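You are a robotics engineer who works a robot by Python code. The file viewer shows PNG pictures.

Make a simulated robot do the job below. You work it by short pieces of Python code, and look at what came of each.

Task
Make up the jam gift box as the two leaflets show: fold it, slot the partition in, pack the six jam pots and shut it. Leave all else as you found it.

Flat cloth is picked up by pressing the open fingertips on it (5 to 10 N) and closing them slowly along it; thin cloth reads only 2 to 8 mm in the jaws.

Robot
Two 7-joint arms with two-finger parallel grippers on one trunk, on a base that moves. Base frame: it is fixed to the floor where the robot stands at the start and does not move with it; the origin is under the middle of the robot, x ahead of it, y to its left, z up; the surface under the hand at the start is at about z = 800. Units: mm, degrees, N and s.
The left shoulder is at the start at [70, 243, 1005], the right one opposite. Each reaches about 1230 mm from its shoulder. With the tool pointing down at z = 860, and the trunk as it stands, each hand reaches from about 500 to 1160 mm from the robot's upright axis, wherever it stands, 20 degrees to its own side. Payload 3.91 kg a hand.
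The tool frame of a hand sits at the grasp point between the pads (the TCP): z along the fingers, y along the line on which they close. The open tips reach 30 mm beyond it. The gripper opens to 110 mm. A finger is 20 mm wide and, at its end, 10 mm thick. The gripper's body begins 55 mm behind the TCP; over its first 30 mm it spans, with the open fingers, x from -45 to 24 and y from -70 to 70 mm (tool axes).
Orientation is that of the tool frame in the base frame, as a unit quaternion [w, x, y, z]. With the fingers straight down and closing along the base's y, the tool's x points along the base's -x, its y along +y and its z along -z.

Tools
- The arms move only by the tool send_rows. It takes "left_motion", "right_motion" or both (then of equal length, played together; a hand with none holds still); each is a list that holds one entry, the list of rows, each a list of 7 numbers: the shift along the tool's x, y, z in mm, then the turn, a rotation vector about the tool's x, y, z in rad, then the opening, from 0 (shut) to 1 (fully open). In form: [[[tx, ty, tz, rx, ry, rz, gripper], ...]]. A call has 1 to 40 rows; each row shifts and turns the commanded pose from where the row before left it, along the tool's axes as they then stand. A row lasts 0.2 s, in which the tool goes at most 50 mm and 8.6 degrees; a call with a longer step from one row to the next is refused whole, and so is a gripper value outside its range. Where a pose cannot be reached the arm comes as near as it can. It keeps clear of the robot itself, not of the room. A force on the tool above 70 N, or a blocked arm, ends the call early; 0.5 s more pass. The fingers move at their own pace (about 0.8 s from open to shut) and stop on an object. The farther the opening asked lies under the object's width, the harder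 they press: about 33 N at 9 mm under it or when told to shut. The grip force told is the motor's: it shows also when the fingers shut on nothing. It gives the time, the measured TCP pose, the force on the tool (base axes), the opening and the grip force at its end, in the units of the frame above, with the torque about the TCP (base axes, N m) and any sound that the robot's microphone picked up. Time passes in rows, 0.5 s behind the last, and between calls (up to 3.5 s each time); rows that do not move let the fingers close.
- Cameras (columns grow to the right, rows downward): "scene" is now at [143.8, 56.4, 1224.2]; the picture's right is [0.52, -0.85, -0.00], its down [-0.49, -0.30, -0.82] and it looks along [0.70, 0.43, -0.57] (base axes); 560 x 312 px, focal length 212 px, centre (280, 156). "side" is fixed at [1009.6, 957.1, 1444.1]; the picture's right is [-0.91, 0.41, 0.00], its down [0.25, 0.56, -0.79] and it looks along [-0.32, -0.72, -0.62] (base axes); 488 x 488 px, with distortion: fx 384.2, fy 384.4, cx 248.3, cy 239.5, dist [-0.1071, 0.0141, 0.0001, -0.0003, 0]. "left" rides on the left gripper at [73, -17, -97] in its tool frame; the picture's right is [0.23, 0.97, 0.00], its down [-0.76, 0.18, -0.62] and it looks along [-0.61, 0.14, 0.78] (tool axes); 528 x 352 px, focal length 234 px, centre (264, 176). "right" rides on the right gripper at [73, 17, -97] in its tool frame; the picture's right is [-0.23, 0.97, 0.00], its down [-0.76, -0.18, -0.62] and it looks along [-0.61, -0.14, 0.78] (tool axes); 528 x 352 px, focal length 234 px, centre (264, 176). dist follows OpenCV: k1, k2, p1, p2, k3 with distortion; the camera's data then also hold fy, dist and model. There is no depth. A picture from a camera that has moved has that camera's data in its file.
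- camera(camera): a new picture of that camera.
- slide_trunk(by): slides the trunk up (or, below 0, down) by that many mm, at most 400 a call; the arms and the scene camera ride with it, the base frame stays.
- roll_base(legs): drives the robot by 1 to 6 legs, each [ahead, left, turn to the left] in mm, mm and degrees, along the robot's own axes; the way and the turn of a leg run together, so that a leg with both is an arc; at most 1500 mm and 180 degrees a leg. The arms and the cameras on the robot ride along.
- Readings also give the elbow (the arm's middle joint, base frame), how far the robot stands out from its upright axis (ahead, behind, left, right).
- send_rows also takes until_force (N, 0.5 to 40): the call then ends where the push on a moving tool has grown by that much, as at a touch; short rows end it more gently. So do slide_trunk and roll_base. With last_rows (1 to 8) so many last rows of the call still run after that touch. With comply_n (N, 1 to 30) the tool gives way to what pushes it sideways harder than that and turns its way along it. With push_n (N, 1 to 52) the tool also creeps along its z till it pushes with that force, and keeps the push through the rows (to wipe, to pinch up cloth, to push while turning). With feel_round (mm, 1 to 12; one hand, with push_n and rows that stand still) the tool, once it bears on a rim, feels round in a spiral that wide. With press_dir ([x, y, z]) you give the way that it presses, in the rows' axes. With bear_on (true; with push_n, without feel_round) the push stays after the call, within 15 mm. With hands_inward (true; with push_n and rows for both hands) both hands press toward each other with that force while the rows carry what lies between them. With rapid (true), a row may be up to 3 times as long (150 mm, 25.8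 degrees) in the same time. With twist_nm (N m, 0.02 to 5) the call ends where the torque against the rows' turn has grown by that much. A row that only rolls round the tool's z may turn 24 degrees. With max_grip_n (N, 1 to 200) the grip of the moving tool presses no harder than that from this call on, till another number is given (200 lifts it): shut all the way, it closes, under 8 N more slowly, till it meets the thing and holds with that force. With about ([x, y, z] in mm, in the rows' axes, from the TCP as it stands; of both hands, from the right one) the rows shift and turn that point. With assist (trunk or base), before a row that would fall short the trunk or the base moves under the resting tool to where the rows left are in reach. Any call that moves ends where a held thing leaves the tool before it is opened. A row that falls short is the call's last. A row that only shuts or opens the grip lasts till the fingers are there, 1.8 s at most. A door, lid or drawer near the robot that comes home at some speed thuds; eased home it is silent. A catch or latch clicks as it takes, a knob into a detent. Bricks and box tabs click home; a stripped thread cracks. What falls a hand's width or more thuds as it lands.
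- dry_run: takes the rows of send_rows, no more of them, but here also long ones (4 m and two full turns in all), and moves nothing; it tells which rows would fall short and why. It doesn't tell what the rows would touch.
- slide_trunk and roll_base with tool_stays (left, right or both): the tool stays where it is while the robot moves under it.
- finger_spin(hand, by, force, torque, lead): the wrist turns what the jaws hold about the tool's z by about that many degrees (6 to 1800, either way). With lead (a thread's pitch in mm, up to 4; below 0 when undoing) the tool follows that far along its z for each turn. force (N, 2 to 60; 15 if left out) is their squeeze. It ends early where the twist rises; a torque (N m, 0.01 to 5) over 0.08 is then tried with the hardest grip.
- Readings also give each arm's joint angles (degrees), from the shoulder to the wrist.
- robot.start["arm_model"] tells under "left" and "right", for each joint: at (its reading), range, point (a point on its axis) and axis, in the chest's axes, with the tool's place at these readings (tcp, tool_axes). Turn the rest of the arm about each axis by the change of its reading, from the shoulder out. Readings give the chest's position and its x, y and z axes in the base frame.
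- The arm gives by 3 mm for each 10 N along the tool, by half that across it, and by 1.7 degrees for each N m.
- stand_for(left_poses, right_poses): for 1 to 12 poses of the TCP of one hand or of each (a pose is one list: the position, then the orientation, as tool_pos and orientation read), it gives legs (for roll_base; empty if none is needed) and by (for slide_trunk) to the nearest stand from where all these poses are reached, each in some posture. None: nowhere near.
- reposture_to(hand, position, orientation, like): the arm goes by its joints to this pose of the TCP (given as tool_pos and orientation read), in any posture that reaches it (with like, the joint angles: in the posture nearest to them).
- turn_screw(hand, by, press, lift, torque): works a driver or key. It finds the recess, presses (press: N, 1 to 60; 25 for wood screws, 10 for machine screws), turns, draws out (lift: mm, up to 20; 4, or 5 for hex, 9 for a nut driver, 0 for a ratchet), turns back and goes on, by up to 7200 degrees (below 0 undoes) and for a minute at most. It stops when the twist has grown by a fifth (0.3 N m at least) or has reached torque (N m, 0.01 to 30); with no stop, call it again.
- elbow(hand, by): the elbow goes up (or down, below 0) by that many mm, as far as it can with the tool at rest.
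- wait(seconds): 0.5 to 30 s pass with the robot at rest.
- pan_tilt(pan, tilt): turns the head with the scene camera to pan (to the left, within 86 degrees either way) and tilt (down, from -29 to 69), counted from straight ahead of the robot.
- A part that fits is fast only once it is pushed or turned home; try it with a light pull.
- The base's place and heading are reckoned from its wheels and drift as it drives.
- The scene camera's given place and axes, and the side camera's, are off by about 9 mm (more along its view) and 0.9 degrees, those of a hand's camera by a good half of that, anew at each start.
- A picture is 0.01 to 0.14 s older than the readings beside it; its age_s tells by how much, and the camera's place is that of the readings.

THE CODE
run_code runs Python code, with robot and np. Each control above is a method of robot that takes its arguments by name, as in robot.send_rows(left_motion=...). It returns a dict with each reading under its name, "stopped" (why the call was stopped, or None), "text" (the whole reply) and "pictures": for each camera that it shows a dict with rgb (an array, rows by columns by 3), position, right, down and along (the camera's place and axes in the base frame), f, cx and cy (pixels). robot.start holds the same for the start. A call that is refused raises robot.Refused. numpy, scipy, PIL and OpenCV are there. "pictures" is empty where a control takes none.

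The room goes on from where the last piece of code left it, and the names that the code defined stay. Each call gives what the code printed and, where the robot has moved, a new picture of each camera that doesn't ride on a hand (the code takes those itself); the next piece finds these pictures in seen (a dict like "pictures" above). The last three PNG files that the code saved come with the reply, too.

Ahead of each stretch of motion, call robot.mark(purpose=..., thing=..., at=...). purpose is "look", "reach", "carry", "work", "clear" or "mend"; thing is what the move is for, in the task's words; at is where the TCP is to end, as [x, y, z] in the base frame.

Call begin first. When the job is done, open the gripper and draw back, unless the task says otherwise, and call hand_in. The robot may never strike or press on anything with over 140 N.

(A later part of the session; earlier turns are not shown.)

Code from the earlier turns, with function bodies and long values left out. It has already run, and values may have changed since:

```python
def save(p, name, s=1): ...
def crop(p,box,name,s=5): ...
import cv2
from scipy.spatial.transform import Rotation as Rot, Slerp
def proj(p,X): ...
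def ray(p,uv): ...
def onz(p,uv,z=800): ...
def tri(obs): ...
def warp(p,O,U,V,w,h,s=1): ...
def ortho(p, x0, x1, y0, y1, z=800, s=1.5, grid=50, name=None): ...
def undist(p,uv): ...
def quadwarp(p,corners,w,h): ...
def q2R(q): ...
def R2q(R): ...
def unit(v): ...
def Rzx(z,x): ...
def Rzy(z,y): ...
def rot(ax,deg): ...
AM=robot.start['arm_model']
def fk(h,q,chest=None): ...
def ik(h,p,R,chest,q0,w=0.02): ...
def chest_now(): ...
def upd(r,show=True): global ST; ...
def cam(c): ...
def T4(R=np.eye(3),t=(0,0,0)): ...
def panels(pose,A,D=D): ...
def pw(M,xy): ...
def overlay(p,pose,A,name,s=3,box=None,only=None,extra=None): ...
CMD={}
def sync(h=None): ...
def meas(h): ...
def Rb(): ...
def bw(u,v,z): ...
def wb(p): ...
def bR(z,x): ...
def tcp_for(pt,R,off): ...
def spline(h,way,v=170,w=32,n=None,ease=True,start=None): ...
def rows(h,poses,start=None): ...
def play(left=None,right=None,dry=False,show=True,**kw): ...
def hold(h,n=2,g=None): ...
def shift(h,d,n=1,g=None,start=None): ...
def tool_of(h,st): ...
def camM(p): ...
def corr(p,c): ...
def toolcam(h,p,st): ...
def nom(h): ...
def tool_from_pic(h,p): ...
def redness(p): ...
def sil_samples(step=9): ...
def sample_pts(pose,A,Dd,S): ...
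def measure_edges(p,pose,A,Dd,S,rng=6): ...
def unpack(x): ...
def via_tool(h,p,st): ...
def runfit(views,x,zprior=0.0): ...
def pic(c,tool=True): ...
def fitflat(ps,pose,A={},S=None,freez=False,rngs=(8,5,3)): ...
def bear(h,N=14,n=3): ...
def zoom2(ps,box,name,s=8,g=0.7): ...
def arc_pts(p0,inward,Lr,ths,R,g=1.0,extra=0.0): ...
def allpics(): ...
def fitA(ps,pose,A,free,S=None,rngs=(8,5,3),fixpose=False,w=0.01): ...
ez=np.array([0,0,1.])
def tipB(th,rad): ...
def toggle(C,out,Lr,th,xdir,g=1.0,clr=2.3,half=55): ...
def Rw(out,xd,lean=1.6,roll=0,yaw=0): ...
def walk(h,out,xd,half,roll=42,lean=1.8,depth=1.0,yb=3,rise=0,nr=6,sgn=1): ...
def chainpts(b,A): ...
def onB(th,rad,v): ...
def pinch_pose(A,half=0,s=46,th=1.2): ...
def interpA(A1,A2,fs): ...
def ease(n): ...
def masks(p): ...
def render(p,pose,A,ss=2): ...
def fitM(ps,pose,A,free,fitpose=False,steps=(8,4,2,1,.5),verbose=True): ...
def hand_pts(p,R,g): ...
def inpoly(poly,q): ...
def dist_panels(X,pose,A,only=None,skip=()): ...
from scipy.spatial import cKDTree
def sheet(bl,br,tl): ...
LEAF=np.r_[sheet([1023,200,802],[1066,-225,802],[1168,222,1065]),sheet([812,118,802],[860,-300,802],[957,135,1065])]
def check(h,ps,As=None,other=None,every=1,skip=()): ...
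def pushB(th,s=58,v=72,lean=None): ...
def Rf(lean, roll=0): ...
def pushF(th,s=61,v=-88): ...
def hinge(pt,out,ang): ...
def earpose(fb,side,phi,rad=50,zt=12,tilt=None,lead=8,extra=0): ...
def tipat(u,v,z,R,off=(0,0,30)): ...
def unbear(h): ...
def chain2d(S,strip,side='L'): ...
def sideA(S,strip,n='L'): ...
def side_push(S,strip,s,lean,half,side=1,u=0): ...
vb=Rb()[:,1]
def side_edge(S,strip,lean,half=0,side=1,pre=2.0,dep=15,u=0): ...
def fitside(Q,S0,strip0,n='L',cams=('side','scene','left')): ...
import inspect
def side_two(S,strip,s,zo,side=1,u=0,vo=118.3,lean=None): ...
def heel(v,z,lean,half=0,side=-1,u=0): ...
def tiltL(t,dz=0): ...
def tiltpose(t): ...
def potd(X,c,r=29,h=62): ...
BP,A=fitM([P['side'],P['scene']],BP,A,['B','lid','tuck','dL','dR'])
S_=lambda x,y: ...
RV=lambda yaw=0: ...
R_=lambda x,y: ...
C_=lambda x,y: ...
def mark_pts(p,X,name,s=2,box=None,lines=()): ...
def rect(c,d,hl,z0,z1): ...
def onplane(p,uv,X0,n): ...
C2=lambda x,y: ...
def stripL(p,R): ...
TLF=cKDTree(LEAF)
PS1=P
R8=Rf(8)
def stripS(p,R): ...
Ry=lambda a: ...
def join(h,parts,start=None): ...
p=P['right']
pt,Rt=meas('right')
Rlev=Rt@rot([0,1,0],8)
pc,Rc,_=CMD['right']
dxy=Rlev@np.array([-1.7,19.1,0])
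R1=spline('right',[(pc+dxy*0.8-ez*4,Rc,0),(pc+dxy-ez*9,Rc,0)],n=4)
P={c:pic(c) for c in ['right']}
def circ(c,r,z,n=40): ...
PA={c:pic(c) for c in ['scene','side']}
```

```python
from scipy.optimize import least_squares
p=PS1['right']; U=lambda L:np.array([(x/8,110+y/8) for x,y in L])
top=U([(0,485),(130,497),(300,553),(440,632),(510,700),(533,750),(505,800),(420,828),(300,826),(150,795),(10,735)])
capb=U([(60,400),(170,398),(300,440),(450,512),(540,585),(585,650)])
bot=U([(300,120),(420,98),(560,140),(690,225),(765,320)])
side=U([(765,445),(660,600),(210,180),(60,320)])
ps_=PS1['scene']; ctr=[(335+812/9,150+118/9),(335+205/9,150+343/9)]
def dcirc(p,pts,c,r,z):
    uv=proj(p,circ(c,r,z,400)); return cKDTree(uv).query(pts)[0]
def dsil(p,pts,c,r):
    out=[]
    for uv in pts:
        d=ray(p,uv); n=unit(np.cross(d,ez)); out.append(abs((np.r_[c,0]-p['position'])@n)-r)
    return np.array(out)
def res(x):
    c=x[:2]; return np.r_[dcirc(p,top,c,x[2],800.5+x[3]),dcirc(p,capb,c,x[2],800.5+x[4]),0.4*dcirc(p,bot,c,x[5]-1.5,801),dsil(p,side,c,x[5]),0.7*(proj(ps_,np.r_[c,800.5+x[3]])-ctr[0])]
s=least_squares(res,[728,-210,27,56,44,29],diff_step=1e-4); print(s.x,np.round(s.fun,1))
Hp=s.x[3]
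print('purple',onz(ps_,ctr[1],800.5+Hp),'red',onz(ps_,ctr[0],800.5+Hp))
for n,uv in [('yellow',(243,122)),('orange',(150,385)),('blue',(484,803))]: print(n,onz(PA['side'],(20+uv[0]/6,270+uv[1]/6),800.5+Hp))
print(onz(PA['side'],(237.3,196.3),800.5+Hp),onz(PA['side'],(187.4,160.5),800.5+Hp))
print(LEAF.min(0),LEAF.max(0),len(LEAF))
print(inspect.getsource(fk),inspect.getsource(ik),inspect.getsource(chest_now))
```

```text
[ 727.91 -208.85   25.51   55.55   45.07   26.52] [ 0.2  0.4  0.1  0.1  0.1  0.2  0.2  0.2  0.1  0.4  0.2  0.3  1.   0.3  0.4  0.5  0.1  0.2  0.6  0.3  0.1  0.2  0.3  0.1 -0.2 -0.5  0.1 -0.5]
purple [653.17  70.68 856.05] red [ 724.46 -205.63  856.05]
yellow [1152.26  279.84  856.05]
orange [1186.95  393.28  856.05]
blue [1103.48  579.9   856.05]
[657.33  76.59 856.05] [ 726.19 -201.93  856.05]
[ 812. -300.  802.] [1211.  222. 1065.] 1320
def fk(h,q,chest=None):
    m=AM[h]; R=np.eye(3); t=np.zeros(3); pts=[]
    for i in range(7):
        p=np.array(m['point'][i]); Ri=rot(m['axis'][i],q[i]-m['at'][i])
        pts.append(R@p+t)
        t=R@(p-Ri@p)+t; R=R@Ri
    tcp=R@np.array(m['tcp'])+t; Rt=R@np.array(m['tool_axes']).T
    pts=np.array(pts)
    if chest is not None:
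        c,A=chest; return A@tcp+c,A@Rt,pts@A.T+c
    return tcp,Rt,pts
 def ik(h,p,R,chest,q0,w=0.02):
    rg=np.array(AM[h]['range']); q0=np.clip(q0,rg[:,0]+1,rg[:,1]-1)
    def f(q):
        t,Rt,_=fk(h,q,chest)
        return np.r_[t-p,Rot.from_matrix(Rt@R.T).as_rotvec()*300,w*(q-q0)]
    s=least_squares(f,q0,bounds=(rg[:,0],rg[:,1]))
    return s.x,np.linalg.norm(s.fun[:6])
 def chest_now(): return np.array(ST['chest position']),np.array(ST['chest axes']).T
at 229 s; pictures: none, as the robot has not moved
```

```python
POT=dict(purple=(655,73),red=(727,-207),blue=(1103,574),orange=(1186,387),yellow=(1151,274))
def Rp(az,lean):  # camera side (tool x) toward azimuth az, hand's top leaning that way
    return rot(ez,az-180-BP[3])@Rf(lean)
def potpose(c,az,lean,zt=847): 
    R=Rp(az,lean); return tcp_for([c[0],c[1],zt],R,[0,0,30]),R
def chest_at(x,y,hd,dz): return np.array([x+4,y+1,1130+dz]),rot(ez,hd)
def ikj(h,p,R,chest,q0,j1=None):
    rg=np.array(AM[h]['range']); q0=np.clip(q0,rg[:,0]+1,rg[:,1]-1)
    def f(q):
        t,Rt,_=fk(h,q,chest); return np.r_[t-p,Rot.from_matrix(Rt@R.T).as_rotvec()*300,0.005*(q-q0),0.1*(q[0]-j1)]
    s=least_squares(f,q0,bounds=(rg[:,0],rg[:,1])); return s.x,np.linalg.norm(s.fun[:6])
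def clear(h,p,R,chest,q,g=0.7):
    pts=fk(h,q,chest)[2]; W=p-R[:,2]*190; fa=np.r_[np.linspace(W,pts[3],25),np.linspace(pts[3],pts[1],15)]
    hp=np.concatenate(list(hand_pts(p,R,g).values()))
    return dist_panels(fa,BP,A)[0]-52, round(min(TLF.query(fa)[0].min()-52,TLF.query(hp)[0].min())), np.round(pts[3])
print(AM['left']['range'])
ql=np.array([85,40,-90,60,90,-70,30.])
for st in [(127,376,0,0),(230,376,0,150),(230,480,0,0),(230,480,0,150),(230,480,-15,150),(230,560,-15,100),(230,480,-15,250)]:
    ch=chest_at(*st); print(st)
    for n,az,le in [('yellow',100,20),('yellow',120,25),('orange',100,20),('orange',130,20)]:
        p,R=potpose(POT[n],az,le); out=[]
        for j1 in (75,90,105):
            q,e=ikj('left',p,R,ch,ql,j1); c=clear('left',p,R,ch,q); out.append((c[0],c[1],int(c[2][2]),round(e)))
        print('  ',n,az,le,out,np.round(q).astype(int).tolist())
```

```text
[[-66.0, 170.0], [-23.0, 147.0], [-147.0, 147.0], [2.0, 144.0], [-164.0, 164.0], [-115.0, 115.0], [-172.0, 172.0]]
(127, 376, 0, 0)
   yellow 100 20 [(-52, 53, 1015, 0), (-28, 53, 1125, 0), (32, 53, 1229, 0)] [103, -2, -142, 47, 158, -54, -58]
   yellow 120 25 [(-51, 42, 1011, 0), (-25, 42, 1127, 0), (28, 42, 1239, 0)] [104, 3, -135, 56, 143, -42, -30]
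   orange 100 20 [(-16, 167, 1018, 0), (15, 167, 1124, 0), (37, 167, 1222, 0)] [102, 2, -147, 43, 164, -58, -67]
   orange 130 20 [(-13, 137, 1015, 0), (18, 137, 1127, 0), (41, 137, 1237, 0)] [104, 7, -137, 53, 141, -47, -24]
(230, 376, 0, 150)
   yellow 100 20 [(33, 53, 1148, 0), (86, 53, 1264, 0), (126, 53, 1367, 0)] [102, -1, -147, 66, 157, -34, -55]
   yellow 120 25 [(29, 42, 1149, 0), (75, 42, 1266, 0), (112, 42, 1377, 0)] [103, 2, -146, 73, 144, -22, -25]
   orange 100 20 [(86, 167, 1153, 0), (115, 167, 1264, 0), (137, 167, 1358, 0)] [101, 7, -147, 65, 157, -38, -63]
   orange 130 20 [(74, 137, 1154, 0), (102, 137, 1267, 0), (129, 137, 1378, 0)] [103, 8, -147, 71, 138, -27, -16]
(230, 480, 0, 0)
   yellow 100 20 [(4, 53, 1008, 0), (50, 53, 1128, 0), (74, 53, 1246, 0)] [104, 0, -128, 64, 135, -48, -36]
   yellow 120 25 [(9, 42, 1007, 0), (47, 42, 1129, 0), (67, 42, 1250, 0)] [104, 3, -125, 71, 120, -39, -5]
   orange 100 20 [(62, 167, 1011, 0), (111, 167, 1128, 0), (114, 167, 1245, 0)] [104, 8, -128, 65, 136, -50, -43]
   orange 130 20 [(54, 137, 1010, 0), (97, 137, 1130, 0), (102, 137, 1250, 0)] [104, 10, -126, 71, 117, -45, 1]
(230, 480, 0, 150)
   yellow 100 20 [(39, 53, 1145, 0), (86, 53, 1261, 0), (114, 53, 1342, 0)] [99, -9, -147, 57, 159, -37, -51]
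   yellow 120 25 [(37, 42, 1145, 0), (78, 42, 1264, 0), (106, 42, 1362, 0)] [102, -8, -147, 65, 150, -24, -23]
   orange 100 20 [(101, 167, 1148, 0), (124, 167, 1262, 0), (136, 167, 1344, 0)] [99, -1, -147, 59, 159, -39, -58]
   orange 130 20 [(89, 137, 1148, 0), (111, 137, 1265, 0), (127, 137, 1366, 0)] [102, -1, -147, 66, 141, -29, -12]
(230, 480, -15, 150)
   yellow 100 20 [(82, 53, 1156, 0), (118, 53, 1266, 0), (148, 53, 1377, 0)] [103, 11, -147, 72, 147, -30, -41]
   yellow 120 25 [(75, 42, 1157, 0), (105, 42, 1268, 0), (132, 42, 1382, 0)] [104, 13, -145, 78, 125, -20, -2]
   orange 100 20 [(137, 167, 1165, 0), (154, 167, 1267, 0), (169, 167, 1374, 0)] [103, 20, -147, 73, 147, -32, -49]
   orange 130 20 [(120, 137, 1165, 0), (137, 137, 1269, 0), (153, 137, 1381, 0)] [104, 21, -145, 79, 119, -27, 6]
(230, 560, -15, 100)
   yellow 100 20 [(81, 53, 1105, 0), (107, 53, 1220, 0), (132, 53, 1333, 0)] [103, 6, -142, 67, 144, -36, -35]
   yellow 120 25 [(76, 42, 1105, 0), (97, 42, 1221, 0), (119, 42, 1339, 0)] [104, 9, -140, 73, 123, -27, 2]
   orange 100 20 [(137, 167, 1112, 0), (156, 167, 1221, 0), (163, 167, 1332, 0)] [104, 16, -141, 70, 141, -37, -40]
   orange 130 20 [(124, 137, 1112, 0), (138, 137, 1222, 0), (146, 137, 1338, 0)] [104, 17, -139, 76, 116, -33, 10]
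(230, 480, -15, 250)
   yellow 100 20 [(102, 53, 1245, 0), (145, 53, 1353, 0), (155, 53, 1397, 0)] [94, 9, -147, 65, 148, -28, -44]
   yellow 120 25 [(92, 42, 1246, 0), (130, 42, 1357, 0), (138, 42, 1407, 0)] [96, 10, -147, 71, 127, -16, -6]
   orange 100 20 [(144, 167, 1252, 0), (169, 167, 1354, 0), (176, 167, 1398, 0)] [95, 18, -147, 66, 149, -29, -53]
   orange 130 20 [(128, 137, 1254, 0), (152, 137, 1358, 0), (161, 137, 1412, 0)] [96, 18, -147, 72, 120, -22, 3]
at 229 s; pictures: none, as the robot has not moved
```

```python
robot.mark(purpose='work',thing='first short partition strip',at=(CMD['right'][0]-ez*2).tolist())
r=play(right=shift('right',[0,0,-2.0],2))
pr,Rr,_=CMD['right']; pl,Rl,_=CMD['left']; g=20/110
Rk2=rot(ez,187.2-BP[3])@Rf(8); dS2=rot(ez,7.2)@np.array([1.,0,0]); s2=np.array([724.4,-436.5,0])+dS2*62.5
hov=tcp_for(s2-dS2*28+ez*866,Rk2,[0,0,30])
R1=[(pr,Rr,g)]+join('right',[([(pr+ez*36,Rr,g)],110,40),([(bw(14,-62,124),Rr,g),(bw(-8,-200,140),Ry(155),g),((735,0,945),Ry(103),g),((742,-270,938),Ry(42),24/110),(hov,Rk2,24/110)],200,41)],start=(pr,Rr,g))
Lw=(np.array([790,715,965.]),Rp(115,18),0.68)
L1=[(pl,Rl,g)]+join('left',[([(pl+ez*40+vb*8,Rl,g)],110,40),([(bw(-8,135,128),Rl,g),(bw(-8,215,155),rot(ez,10)@Rl,0.5),Lw],140,30)],start=(pl,Rl,g))
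print(len(R1),len(L1)); check('right',R1,other=L1,every=5); check('left',L1,other=R1,every=2)
rr=play(left=L1,right=R1,dry=True)
```

```text
t=229.5 stop=None
 l: p=[775.6, 531.3, 851.1] F=[0.9, -0.3, -0.5] M=[0.09, 0.0, 0.12] o=2.0 g=33.1 q=[82, 54, -95, 120, 88, -62, -26]
 r: p=[801.2, 418.7, 851.6] F=[-2.8, 1.1, 3.6] M=[0.02, -0.03, 0.0] o=2.4 g=32.9 q=[81, 28, -92, 112, -108, 86, -95]
  > right joints allow a turn about the tool's z of: [280.0, -80.0]
   right err [-1.  -0.   5.1] 0.3 box [ 26.  -32.9  48.6]
27 12
0 [ 27 -33  44] fing (12, 'base') body (16, 'lid') cam (49, 'F') arm (33, 'tuck') hands 24 leaf 143 zmin 15 q [81, 27, -93, 111, -109, 86, -95] 
5 [   4 -111  134] fing (35, 'rR') body (41, 'lid') cam (140, 'F') arm (69, 'tuck') hands 157 leaf 184 zmin 105 q [85, 35, -89, 119, -102, 91, -87] 
10 [ -28 -312  141] fing (150, 'dR') body (110, 'dR') cam (151, 'dR') arm (178, 'dR') hands 427 leaf 90 zmin 113 q [85, 57, -87, 127, -100, 94, -62] 
15 [ -44 -502  142] fing (330, 'dR') body (306, 'dR') cam (244, 'dR') arm (313, 'dR') hands 613 leaf 114 zmin 113 q [84, 75, -86, 124, -98, 95, -43] 
20 [ -40 -679  137] fing (496, 'dR') body (468, 'dR') cam (411, 'dR') arm (472, 'dR') hands 796 leaf 107 zmin 108 q [84, 84, -86, 111, -95, 95, -25] 
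25 [ -23 -864   99] fing (670, 'dR') body (629, 'dR') cam (643, 'dR') arm (654, 'dR') hands 1016 leaf 103 zmin 71 q [81, 85, -88, 88, -92, 92, -8] 
26 [ -20 -883   93] fing (689, 'dR') body (648, 'dR') cam (670, 'dR') arm (674, 'dR') hands 1037 leaf 115 zmin 64 q [81, 84, -88, 85, -91, 91, -6] 
0 [ 1 81 48] fing (8, 'iL') body (8, 'dL') cam (47, 'dL') arm (38, 'dL') hands 24 leaf 387 zmin 19 q [81, 54, -95, 119, 89, -62, -27] 
2 [ 1 86 79] fing (15, 'iL') body (10, 'dL') cam (46, 'dL') arm (52, 'tuck') hands 30 leaf 395 zmin 50 q [83, 55, -94, 120, 92, -64, -27] 
4 [ -6 118 117] fing (17, 'rL') body (18, 'dL') cam (67, 'dL') arm (81, 'tuck') hands 100 leaf 431 zmin 88 q [86, 59, -92, 122, 95, -67, -29] 
6 [ -8 167 142] fing (56, 'dL') body (28, 'dL') cam (112, 'dL') arm (128, 'dL') hands 221 leaf 475 zmin 113 q [87, 64, -91, 122, 98, -68, -30] 
8 [ -8 218 155] fing (62, 'dL') body (75, 'dL') cam (164, 'dL') arm (166, 'dL') hands 342 leaf 520 zmin 126 q [88, 69, -90, 123, 98, -69, -28] 
10 [ 10 255 162] fing (92, 'dL') body (99, 'dL') cam (198, 'dL') arm (184, 'dL') hands 427 leaf 555 zmin 132 q [89, 71, -91, 121, 95, -71, -19] 
11 [ 17 263 162] fing (100, 'dL') body (103, 'dL') cam (204, 'dL') arm (185, 'dL') hands 464 leaf 561 zmin 133 q [89, 71, -91, 120, 94, -72, -17] 
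every row is in reach
at 230 s; pictures: scene, side
```

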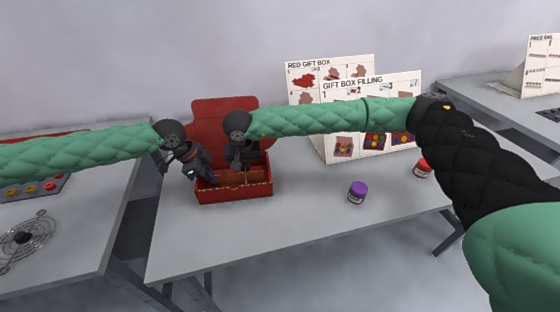

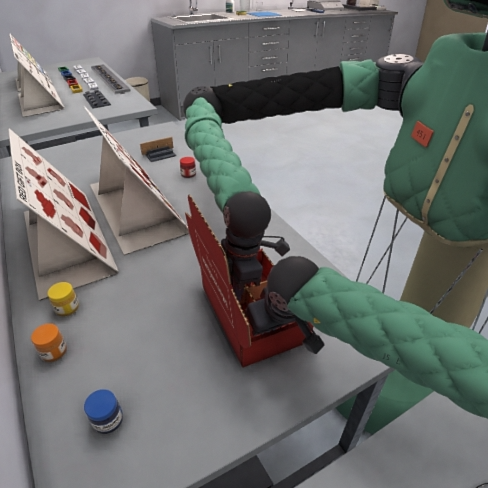

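```python
R1=[(pr+ez*1.5,Rr,g)]+R1[0:]; R1[1]=(pr+ez*3,Rr,g); L1=[L1[0]]+L1
robot.mark(purpose='reach',thing='second short partition strip',at=(hov-ez*42).tolist())
r=play(left=L1,right=R1)
P={c:pic(c) for c in ['right','left','scene']}
mark_pts(P['right'],[s2+ez*826],'r.png',2,lines=[rect(s2,dS2,62.5,805,850)]); save(P['left'],'l.png',2); overlay(P['scene'],BP,A,'sc.png',6,box=(150,80,330,215),only=['base','F','lid','tuck'])
```

```text
t=236.3 stop=None
 l: p=[790.2, 714.0, 965.8] F=[0.4, 0.3, -0.1] M=[-0.01, -0.02, 0.01] o=75.6 g=0.1 q=[89, 71, -90, 120, 94, -72, -16]
 r: p=[763.2, -432.3, 894.4] F=[0.3, -0.2, 0.7] M=[0.03, -0.05, 0.02] o=24.0 g=0.0 q=[74, 85, -80, 85, -92, 92, -6]
  > left joints allow a turn about the tool's z of: [150.0, -190.0]
  > right joints allow a turn about the tool's z of: [170.0, -160.0]
   left err [ 0.2 -1.   0.8] 0.1 box [ 17.4 262.5 162.8]
   right err [ 0.4 -0.6 -1.3] 0.4 box [ -19.1 -883.6   91.4]
at 236 s; pictures: scene, side, r.png, l.png, sc.png
```

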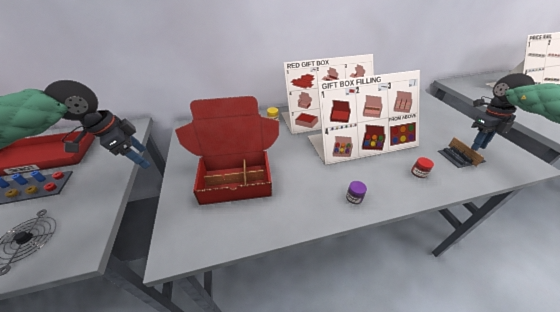

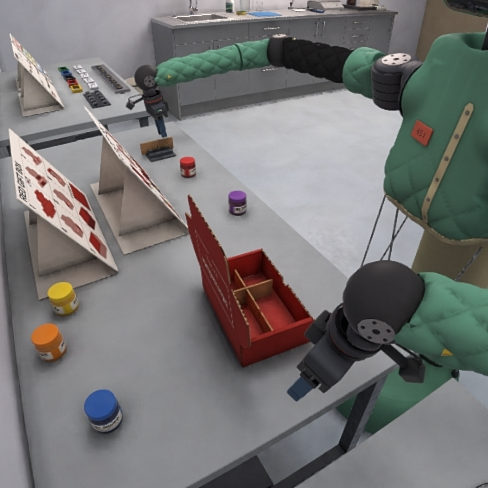

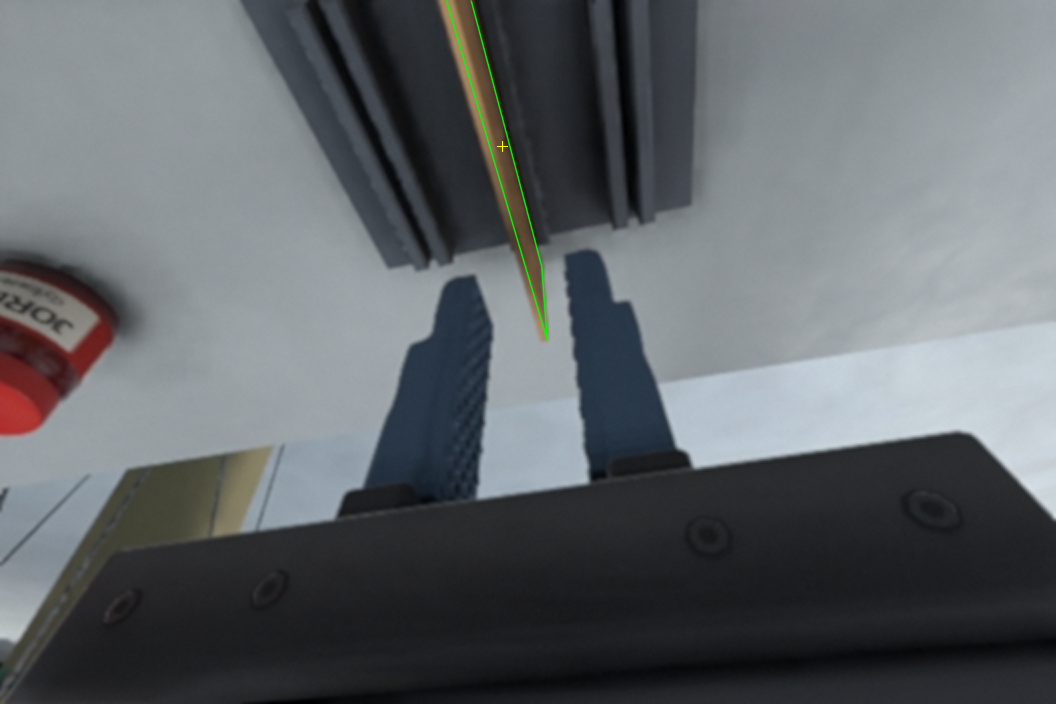

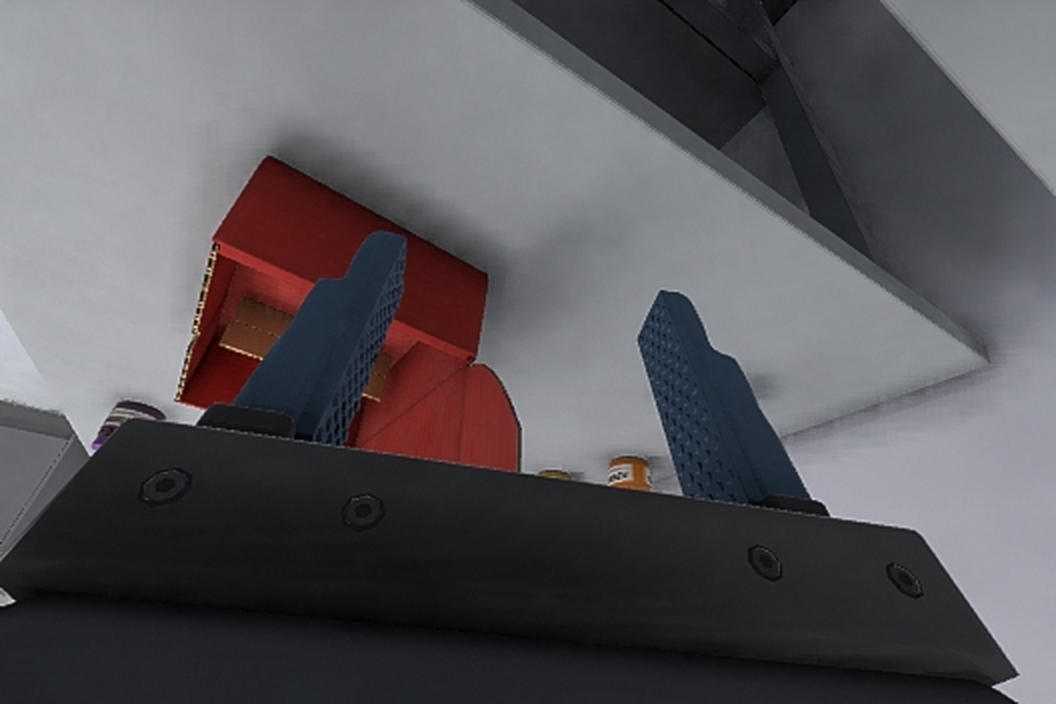

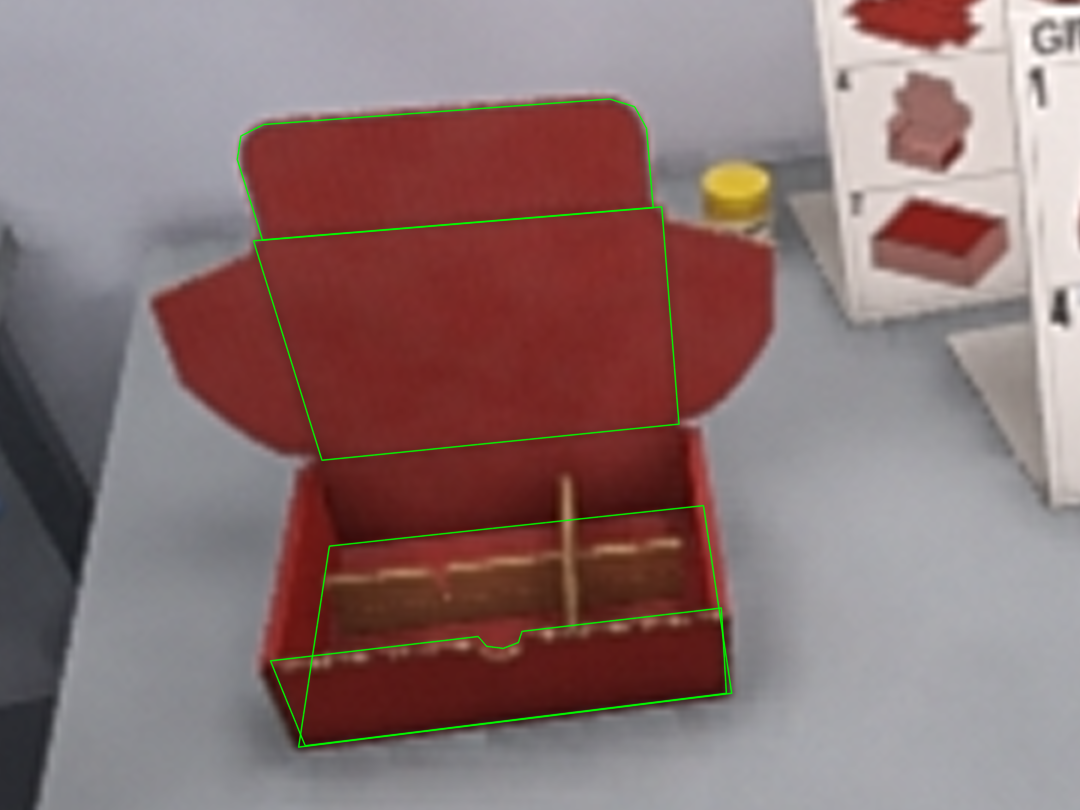

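```python
p=P['right']; a=onz(p,(544.5/2,341/2),850); b=onz(p,(446/2,0),850)
d_=unit(b-a); yaw=np.degrees(np.arctan2(d_[1],d_[0])); print(a,yaw)
Rk1=rot(ez,180+yaw-BP[3])@Rf(8); s2=a*[1,1,0]+d_*62.5
pg=tcp_for(s2-d_*28+ez*824,Rk1,[0,0,30]); sync('right'); print(pg-meas('right')[0])
R1=spline('right',[(pg+ez*22,Rk1,22/110),(pg,Rk1,18/110)],v=80); R1+=[(pg,Rk1,0.0)]
robot.mark(purpose='reach',thing='second short partition strip',at=pg.tolist())
r=play(right=R1)
Pg2=pic('right'); g2=meas('right')
if abs(r['right_ft_force'][2])<6 and r['right_opening']>0.5:
    wayR=[(pg+np.array([-6,12,74]),Ry(12),0),((735,-270,952),Ry(42),0),((735,0,953),Ry(102),0),(bw(-5,-220,148),Ry(152),0),(bw(16,-50,140),Ry(178),0)]
    R1=join('right',[([(pg+ez*30,Rk1,0)],60,30),(wayR,190,41),([(bw(24.5,14,131),R8,0)],120,30),([(bw(25.8,18,104),R8,0)],55,30)])
    print(len(R1)); rr=play(right=R1,dry=True)
    if 'every row' in rr['text']:
        robot.mark(purpose='carry',thing='second short partition strip',at=bw(25.3,36,49.5).tolist())
        r=play(right=R1)
P={c:pic(c) for c in ['right']}
save(P['right'],'r.png',2); crop(P['right'],(225,40,325,130),'r2.png',10)
```

```text
[ 724.1  -435.45  850.  ] 6.6420376993330175
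[ -0.68   1.32 -40.69]
t=238.1 stop=None
 l: p=[790.2, 714.0, 965.8] F=[-0.5, -0.4, -0.8] M=[0.0, -0.03, 0.06] o=75.6 g=0.1 q=[89, 71, -90, 120, 94, -72, -16]
 r: p=[762.8, -430.7, 854.5] F=[-0.1, 0.1, 0.1] M=[-0.01, -0.02, -0.02] o=2.5 g=33.3 q=[71, 84, -81, 85, -92, 88, -6]
  > right joints allow a turn about the tool's z of: [170.0, -160.0]
   right err [0.3 0.3 0.8] 0.2 box [ -19.5 -882.    51.5]
32
every row is in reach
t=245.6 stop=None
 l: p=[789.9, 716.0, 965.2] F=[0.3, 0.1, -0.1] M=[0.0, 0.0, 0.03] o=75.6 g=0.1 q=[90, 71, -91, 121, 94, -72, -16]
 r: p=[802.1, 468.8, 908.1] F=[0.0, 0.2, 0.2] M=[0.04, 0.01, 0.01] o=2.4 g=33.7 q=[80, 22, -86, 110, -107, 93, -93]
  > right joints allow a turn about the tool's z of: [270.0, -80.0]
   right err [ 1.5 -0.8  1.1] 0.7 box [ 27.3  17.2 105.1]
at 246 s; pictures: scene, side, r.png, r2.png
```

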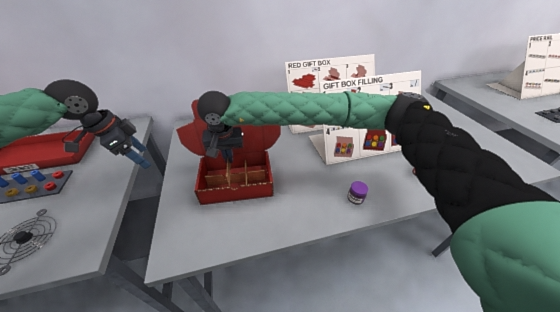

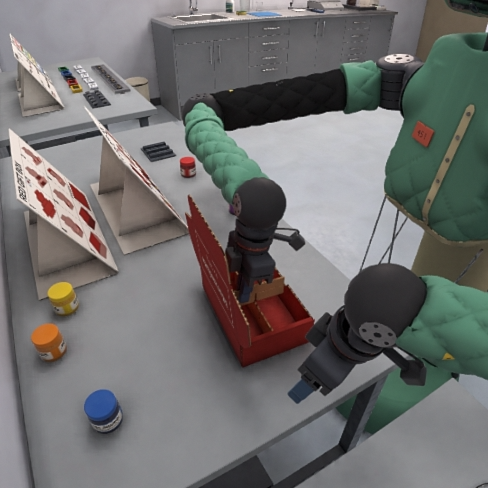

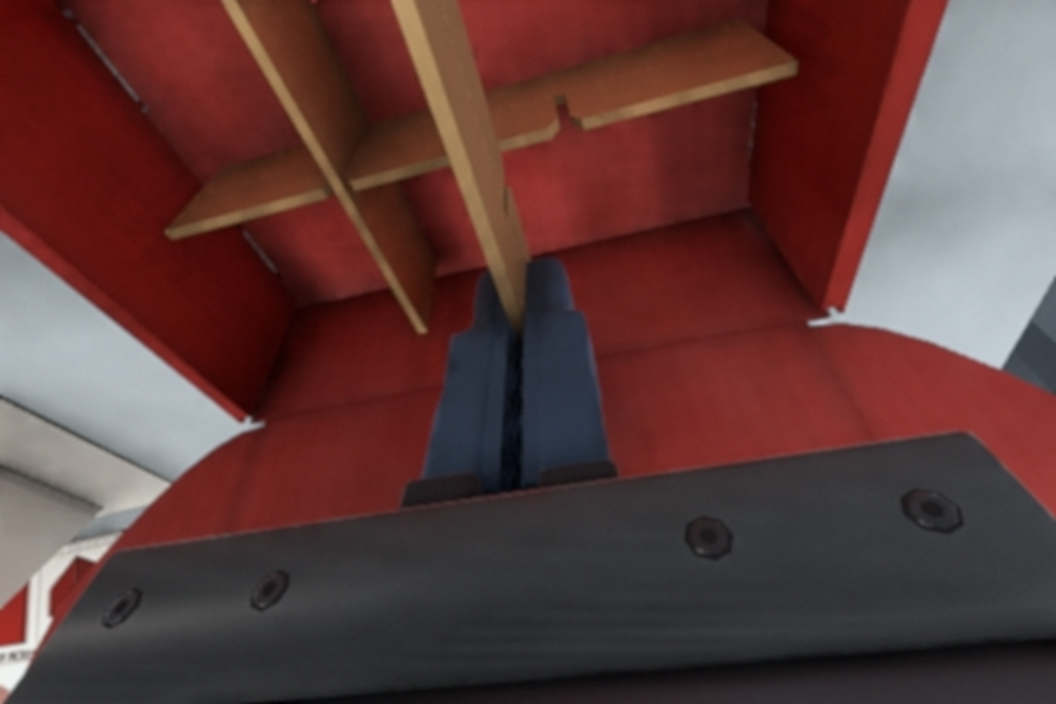

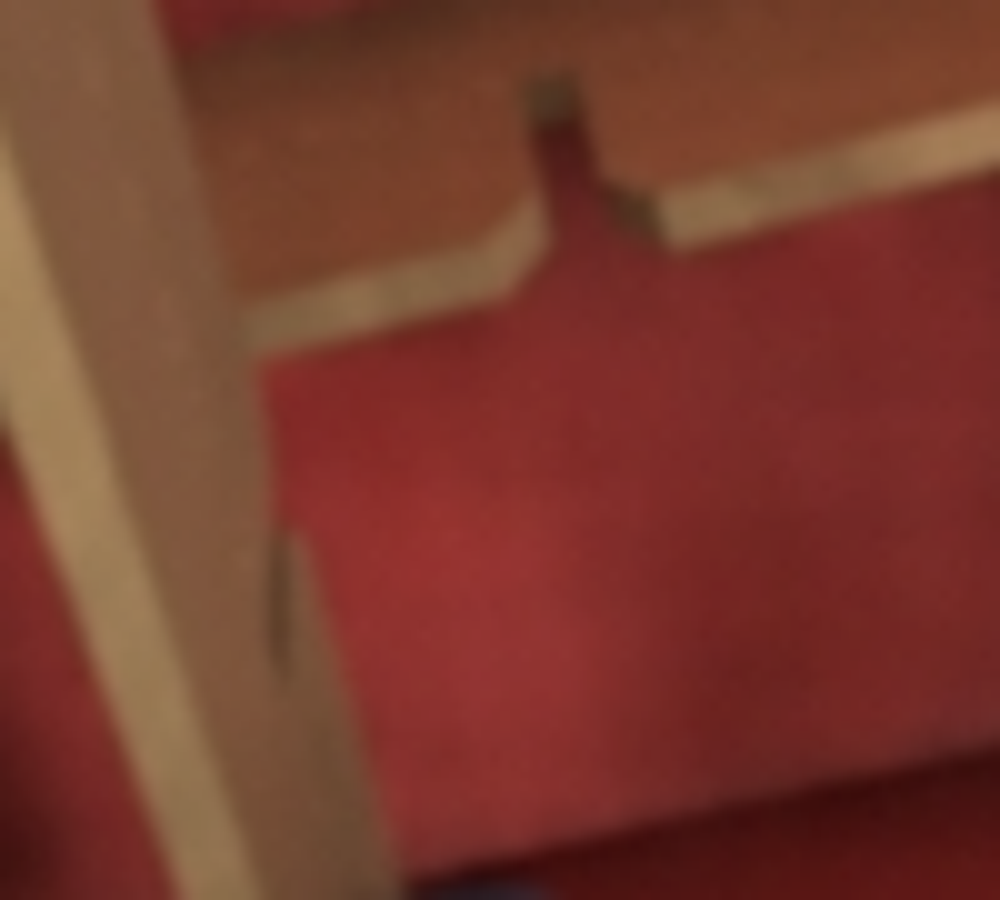

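```python
p=P['right']; pt,Rt=meas('right'); Rlev=Rt@rot([0,1,0],8)
for z in (846,848,850):
    a=onz(p,(225+497/10,40+272/10),z); b=onz(p,(225+665/10,40+222/10),z); e=onz(p,(167/2,234/2),z); f=onz(p,(797/2,68/2),z); c=onz(p,(338/2,187/2),z)
    print(z,wb((a+b)/2),np.linalg.norm(a-b),wb(e),wb(f),np.linalg.norm(e-f),np.linalg.norm(c-(a+b)/2),Rlev.T@((a+b)/2-pt))
z=848; m=(onz(p,(225+497/10,40+272/10),z)+onz(p,(225+665/10,40+222/10),z))/2
hs=Rlev.T@(onz(p,(253.2,108.0),pt[2]-27.4)-pt); print(hs)
off=Rlev.T@(m-pt)-np.array([hs[0]+1.8,-0.4,0]); print(off)
pc,Rc,_=CMD['right']; dxy=Rlev@np.array([off[0],off[1],0]); dxy[2]=0; dz=off[2]-4
R1=spline('right',[(pc+dxy*0.8-ez*3,Rc,0),(pc+dxy-ez*7,Rc,0)],n=4)
robot.mark(purpose='work',thing='second short partition strip',at=(pc+dxy-ez*dz).tolist())
r=play(right=R1,show=False)
r=play(right=shift('right',[0,0,-(dz-7+2)],10),until_force=5)
P={c:pic(c) for c in ['right']}
save(P['right'],'r.png',2)
```

```text
846 [ 1.46 36.83 43.  ] 9.898826620791128 [  1.16 -98.39  43.  ] [ 1.36 99.43 43.  ] 197.81765898623755 72.008225742447 [26.49 19.74 61.79]
848 [ 0.64 36.81 45.  ] 9.755871000900882 [  0.34 -96.45  45.  ] [ 0.54 98.51 45.  ] 194.96084098659517 70.96830647296635 [27.3  19.71 59.79]
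850 [-0.19 36.8  47.  ] 9.612915381010625 [ -0.48 -94.51  47.  ] [-0.28 97.59 47.  ] 192.10402298695277 69.92838720348576 [28.11 19.68 57.78]
[23.6   1.21 27.19]
[ 1.9  20.11 59.79]
t=249.7 stop=stopped in row 10 (right hand): the force on the tool changed by as much as was asked; the commanded pose now lies on the row's line, as far along as the tool got
 l: p=[789.8, 716.1, 965.2] F=[0.2, 0.6, -0.3] M=[-0.01, 0.02, 0.01] o=75.6 g=0.1 q=[90, 71, -91, 121, 94, -72, -16]
 r: p=[801.9, 488.5, 850.9] F=[-0.8, 0.1, -1.2] M=[0.0, 0.0, 0.01] o=2.4 g=32.8 q=[78, 20, -88, 108, -111, 90, -93]
  > right joints allow a turn about the tool's z of: [280.0, -80.0]
  > stopped in row 10 (right hand): the force on the tool changed by as much as was asked; the commanded pose now lies on the row's line, as far along as the tool got
   right err [0. 0. 0.] 0.0 box [27.3 36.9 47.9]
at 250 s; pictures: scene, side, r.png
```

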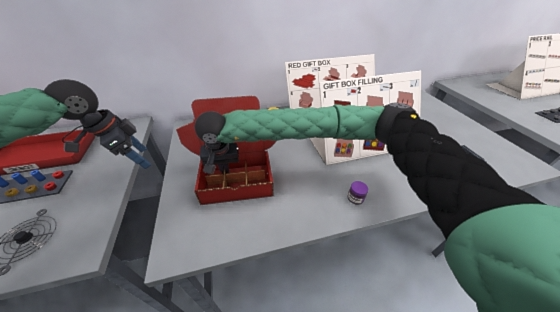

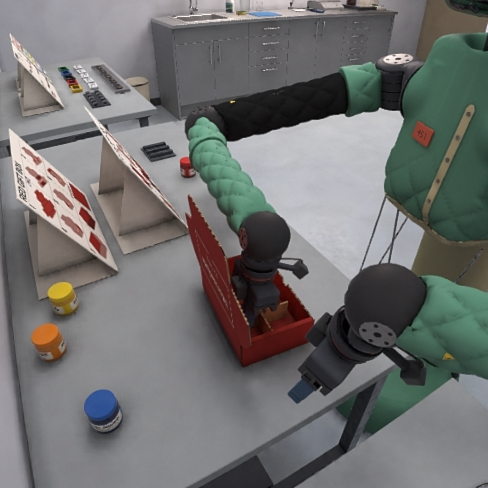

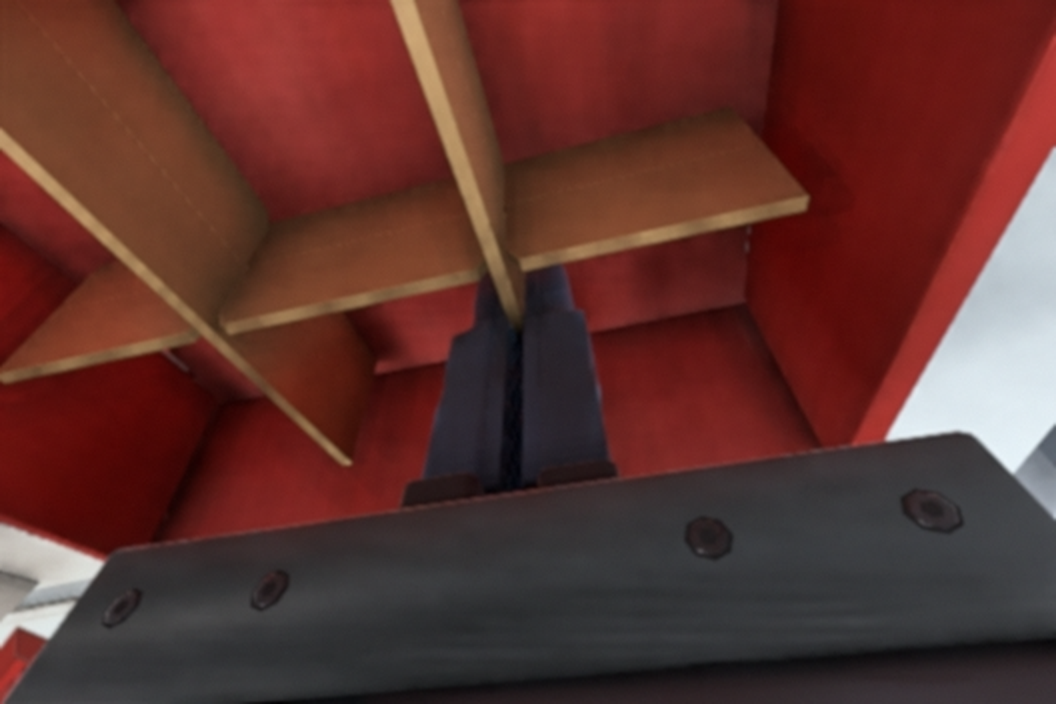

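```python
pl_=pic('left'); pt,Rt=meas('left')
crop(pl_,(310,135,420,260),'l.png',8)
for uv in [(662,291),(680,294),(692,304),(712,348),(738,359),(760,410),(800,497),(742,503)]:
    print(uv,Rt.T@(onplane(pl_,np.array(uv)/2,pt+Rt[:,0]*10,Rt[:,0])-pt))
p=P['right']
for n,uv,z in [('left wall top in',(1045,35),873.5),('left wall top in',(853,440),873.5),('left wall foot',(778,0),803),('left wall foot',(745,303),803),('back foot',(600,331),803),('back foot',(400,372),803),('right back corner',(221,402),803),('right wall top in',(105,560),873.5)]:
    print(n,wb(onz(p,np.array(uv)/2,z)))
```

```text
(662, 291) [10.  38.1 28.6]
(680, 294) [10.   44.02 29.06]
(692, 304) [10.   46.56 24.4 ]
(712, 348) [10.   45.97  3.25]
(738, 359) [10.   52.31  0.49]
(760, 410) [ 10.    50.69 -18.01]
(800, 497) [ 10.    49.24 -40.88]
(742, 503) [ 10.    36.08 -44.12]
left wall top in [-30.37 104.14  70.5 ]
left wall top in [ 47.36 104.56  70.5 ]
left wall foot [-19.75 106.3    0.  ]
left wall foot [ 70.81 107.09   0.  ]
back foot [70.85 55.22  0.  ]
back foot [ 72.25 -26.02   0.  ]
right back corner [  69.66 -107.22    0.  ]
right wall top in [  55.4  -101.72   70.5 ]
at 250 s; pictures: l.png
```

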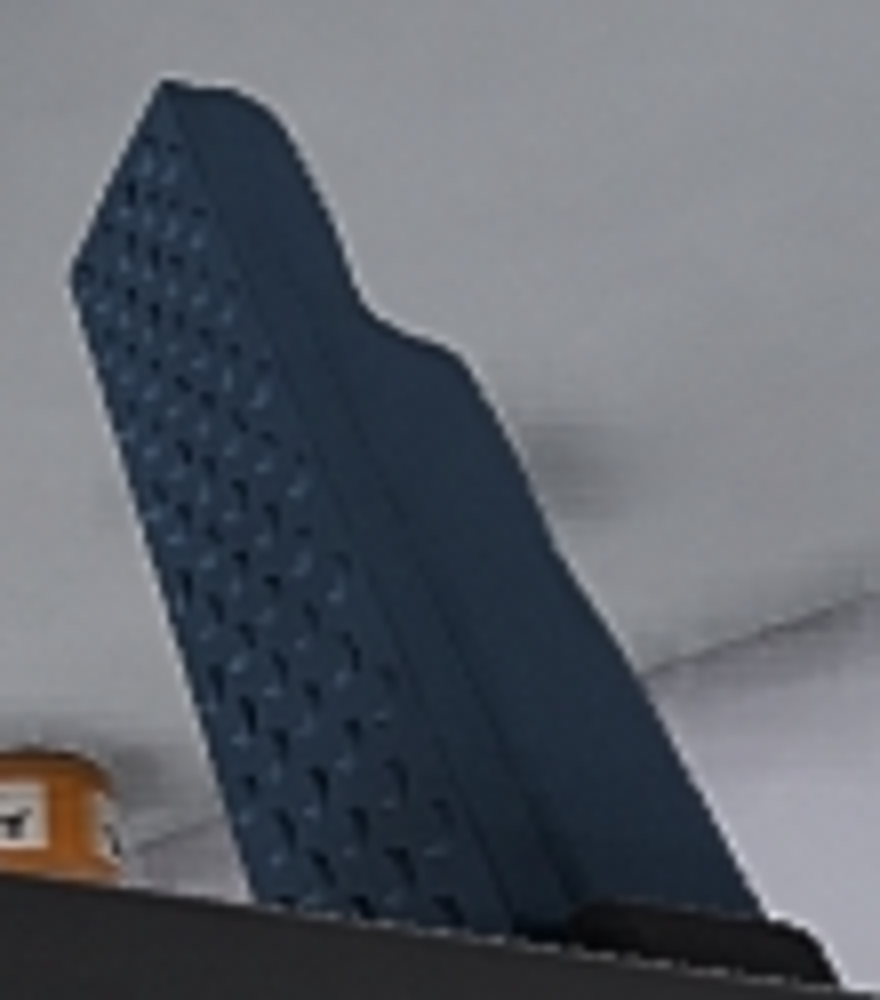

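```python
def fitcap(p,c0,z=856.0,r=25.5,name=None,rng=14):
    im=p['rgb'].astype(np.float32); c=np.array(c0[:2],float); t=np.linspace(0,2*np.pi,90,endpoint=False); dirs=np.stack([np.cos(t),np.sin(t)],1)
    def samp(X):
        uv=(proj(p,np.concatenate([X,np.full(X.shape[:-1]+(1,),z)],-1))-0.5).astype(np.float32)
        ok=(uv[...,0]>0)&(uv[...,0]<im.shape[1]-1)&(uv[...,1]>0)&(uv[...,1]<im.shape[0]-1)
        return cv2.remap(im,uv[...,0],uv[...,1],cv2.INTER_LINEAR),ok
    for it,w in enumerate((rng,6,3)):
        col=np.median(samp(c+dirs[:,None,:]*np.array([3,6,9.])[None,:,None])[0].reshape(-1,3),0)
        rr=np.arange(r-w,r+w,0.2); v,ok=samp(c+dirs[:,None,:]*rr[None,:,None]); d=np.linalg.norm(v-col,axis=-1); pts=[]
        for i in range(len(t)):
            if not ok[i].all() or d[i,0]>30: continue
            j=np.argmax(d[i]>22)
            if d[i,j]<=22: continue
            gdt=np.gradient(d[i]); k=j+np.argmax(gdt[j:j+10]); pts.append(c+dirs[i]*rr[k])
        pts=np.array(pts); s=least_squares(lambda x:np.r_[np.linalg.norm(pts-x[:2],axis=1)-x[2],2*(x[2]-r)],[*c,r],loss='cauchy',f_scale=0.5); c=s.x[:2]
    if name: mark_pts(p,[np.r_[q,z] for q in pts[::3]],name,2,lines=[circ(c,s.x[2],z)])
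    print('cap',np.round(s.x,1),len(pts),'inl',int((abs(s.fun[:-1])<0.8).sum()))
    return c
sync(); pr,Rr,_=CMD['right']; g=20/110; GO=78/110
def hover(c,az,lean,up=24): 
    p,R=potpose(c,az,lean,848.3); return (p+ez*up,R,GO)
for az in (180,150):
    hv=hover(POT['purple'],az,12)
    R1=[(pr,Rr,g)]*2+join('right',[([(pr+ez*36,Rr,g)],110,40),([(bw(14,5,125),Rr,g),(bw(-30,-140,140),Rp((180+az)/2,10),0.5),(hv[0]+np.array([12,50,30]),hv[1],GO),hv],190,35)],start=(pr,Rr,g))
    print(len(R1)); check('right',R1,every=4); play(right=R1,dry=True)
hb=hover(POT['blue'],140,15); pl,Rl,gl=CMD['left']
L1=join('left',[([((930,705,955),Rp(127,17),GO),(hb[0]+np.array([-25,22,22]),hb[1],GO),hb],170,30)]); print(len(L1)); check('left',L1,every=3); play(left=L1,dry=True)
```

```text
18
0 [27 37 48] fing (17, 'base') body (17, 'lid') cam (52, 'F') arm (35, 'tuck') hands 121 leaf 137 zmin 19 q [77, 19, -89, 106, -111, 90, -93] 
4 [ 22  26 108] fing (42, 'lid') body (25, 'lid') cam (111, 'F') arm (43, 'tuck') hands 134 leaf 155 zmin 79 q [80, 21, -86, 109, -107, 93, -93] 
8 [ -18 -104  139] fing (41, 'rR') body (67, 'dR') cam (147, 'rR') arm (96, 'tuck') hands 264 leaf 199 zmin 110 q [81, 36, -84, 122, -105, 94, -94] 
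12 [ -77 -238  137] fing (86, 'SR') body (134, 'rR') cam (183, 'SR') arm (197, 'dR') hands 399 leaf 146 zmin 108 q [80, 53, -83, 135, -106, 91, -99] 
16 [-126 -363  110] fing (198, 'SR') body (206, 'SR') cam (270, 'SR') arm (283, 'dR') hands 529 leaf 167 zmin 81 q [77, 72, -85, 141, -110, 84, -110] 
17 [-129 -377   99] fing (211, 'SR') body (215, 'SR') cam (279, 'SR') arm (291, 'dR') hands 544 leaf 164 zmin 70 q [76, 74, -85, 141, -111, 83, -112] 
every row is in reach
17
0 [27 37 48] fing (17, 'base') body (17, 'lid') cam (52, 'F') arm (35, 'tuck') hands 121 leaf 137 zmin 19 q [77, 19, -89, 106, -111, 90, -93] 
4 [ 21  21 113] fing (44, 'lid') body (27, 'lid') cam (117, 'F') arm (46, 'tuck') hands 139 leaf 158 zmin 84 q [81, 21, -86, 109, -107, 94, -93] 
8 [ -23 -119  140] fing (43, 'rR') body (69, 'lid') cam (147, 'F') arm (102, 'tuck') hands 272 leaf 199 zmin 111 q [81, 37, -83, 123, -105, 96, -82] 
12 [ -89 -260  136] fing (107, 'SR') body (134, 'dR') cam (175, 'SR') arm (205, 'dR') hands 411 leaf 164 zmin 107 q [79, 54, -83, 136, -107, 96, -75] 
16 [-128 -374   99] fing (209, 'SR') body (202, 'SR') cam (236, 'SR') arm (272, 'dR') hands 528 leaf 144 zmin 70 q [75, 70, -85, 140, -112, 90, -80] 
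every row is in reach
12
0 [ 35 264 162] fing (98, 'dL') body (97, 'dL') cam (197, 'dL') arm (179, 'dL') hands 119 leaf 555 zmin 132 q [89, 69, -91, 118, 94, -72, -16] 
3 [133 256 155] fing (52, 'dL') body (55, 'dL') cam (145, 'dL') arm (153, 'dL') hands 122 leaf 499 zmin 125 q [89, 61, -91, 105, 93, -71, -12] 
6 [218 221 143] fing (79, 'dL') body (66, 'dL') cam (109, 'dL') arm (144, 'dL') hands 145 leaf 435 zmin 114 q [89, 51, -92, 94, 91, -71, -6] 
9 [292 153 123] fing (146, 'dL') body (122, 'lid') cam (99, 'dL') arm (125, 'dL') hands 175 leaf 345 zmin 94 q [88, 40, -93, 82, 89, -71, 1] 
11 [323 125  98] fing (179, 'dL') body (150, 'lid') cam (116, 'dL') arm (107, 'dL') hands 170 leaf 311 zmin 69 q [87, 35, -93, 76, 89, -70, 1] 
every row is in reach
at 250 s; pictures: scene, side
```

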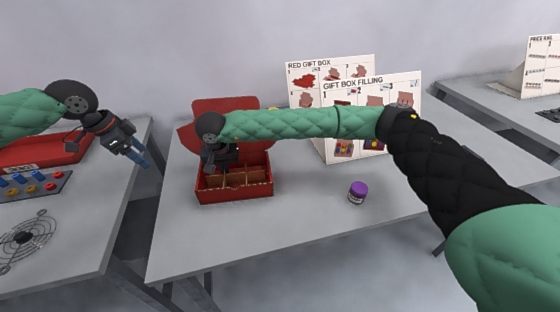

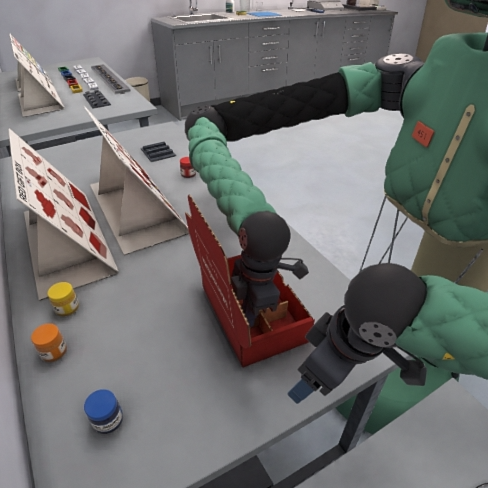

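```python
hv=hover(POT['purple'],180,12)
R1=[(pr,Rr,g)]*2+join('right',[([(pr+ez*36,Rr,g)],110,40),([(bw(14,5,125),Rr,g),(bw(-30,-140,140),Rp(180,10),0.5),(hv[0]+np.array([12,50,30]),hv[1],GO),hv],190,35)],start=(pr,Rr,g))
L1=join('left',[([((930,705,955),Rp(127,17),GO),(hb[0]+np.array([-25,22,22]),hb[1],GO),hb],130,30)])
robot.mark(purpose='reach',thing='purple and blue jam pots',at=(hv[0]-ez*24).tolist())
r=play(left=L1,right=R1)
P={c:pic(c) for c in ['right','left','scene']}
cP=fitcap(P['right'],POT['purple'],name='r.png'); cB=fitcap(P['left'],POT['blue'],name='l.png')
overlay(P['scene'],BP,A,'sc.png',6,box=(150,80,330,215),only=['base','F','lid','tuck'])
```

```text
t=254.4 stop=None
 l: p=[1097.5, 576.4, 901.3] F=[-0.3, -0.1, -0.2] M=[0.02, 0.01, 0.0] o=77.6 g=0.1 q=[88, 36, -93, 78, 88, -70, 2]
 r: p=[651.1, 71.8, 900.4] F=[-0.6, -0.8, -0.6] M=[0.01, -0.01, 0.01] o=78.7 g=0.1 q=[74, 74, -83, 142, -111, 83, -112]
  > left joints allow a turn about the tool's z of: [170.0, -170.0]
  > right joints allow a turn about the tool's z of: [280.0, -60.0]
   left err [ 0.4 -2.6  0. ] 0.2 box [323.6 122.3  98.3]
   right err [ 2.3 -1.2 -1.2] 0.4 box [-127.  -378.6   97.4]
cap [650.   69.7  24.2] 68 inl 43
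cap [1106.5  576.9   25.4] 51 inl 40
at 254 s; pictures: scene, side, r.png, l.png, sc.png
```

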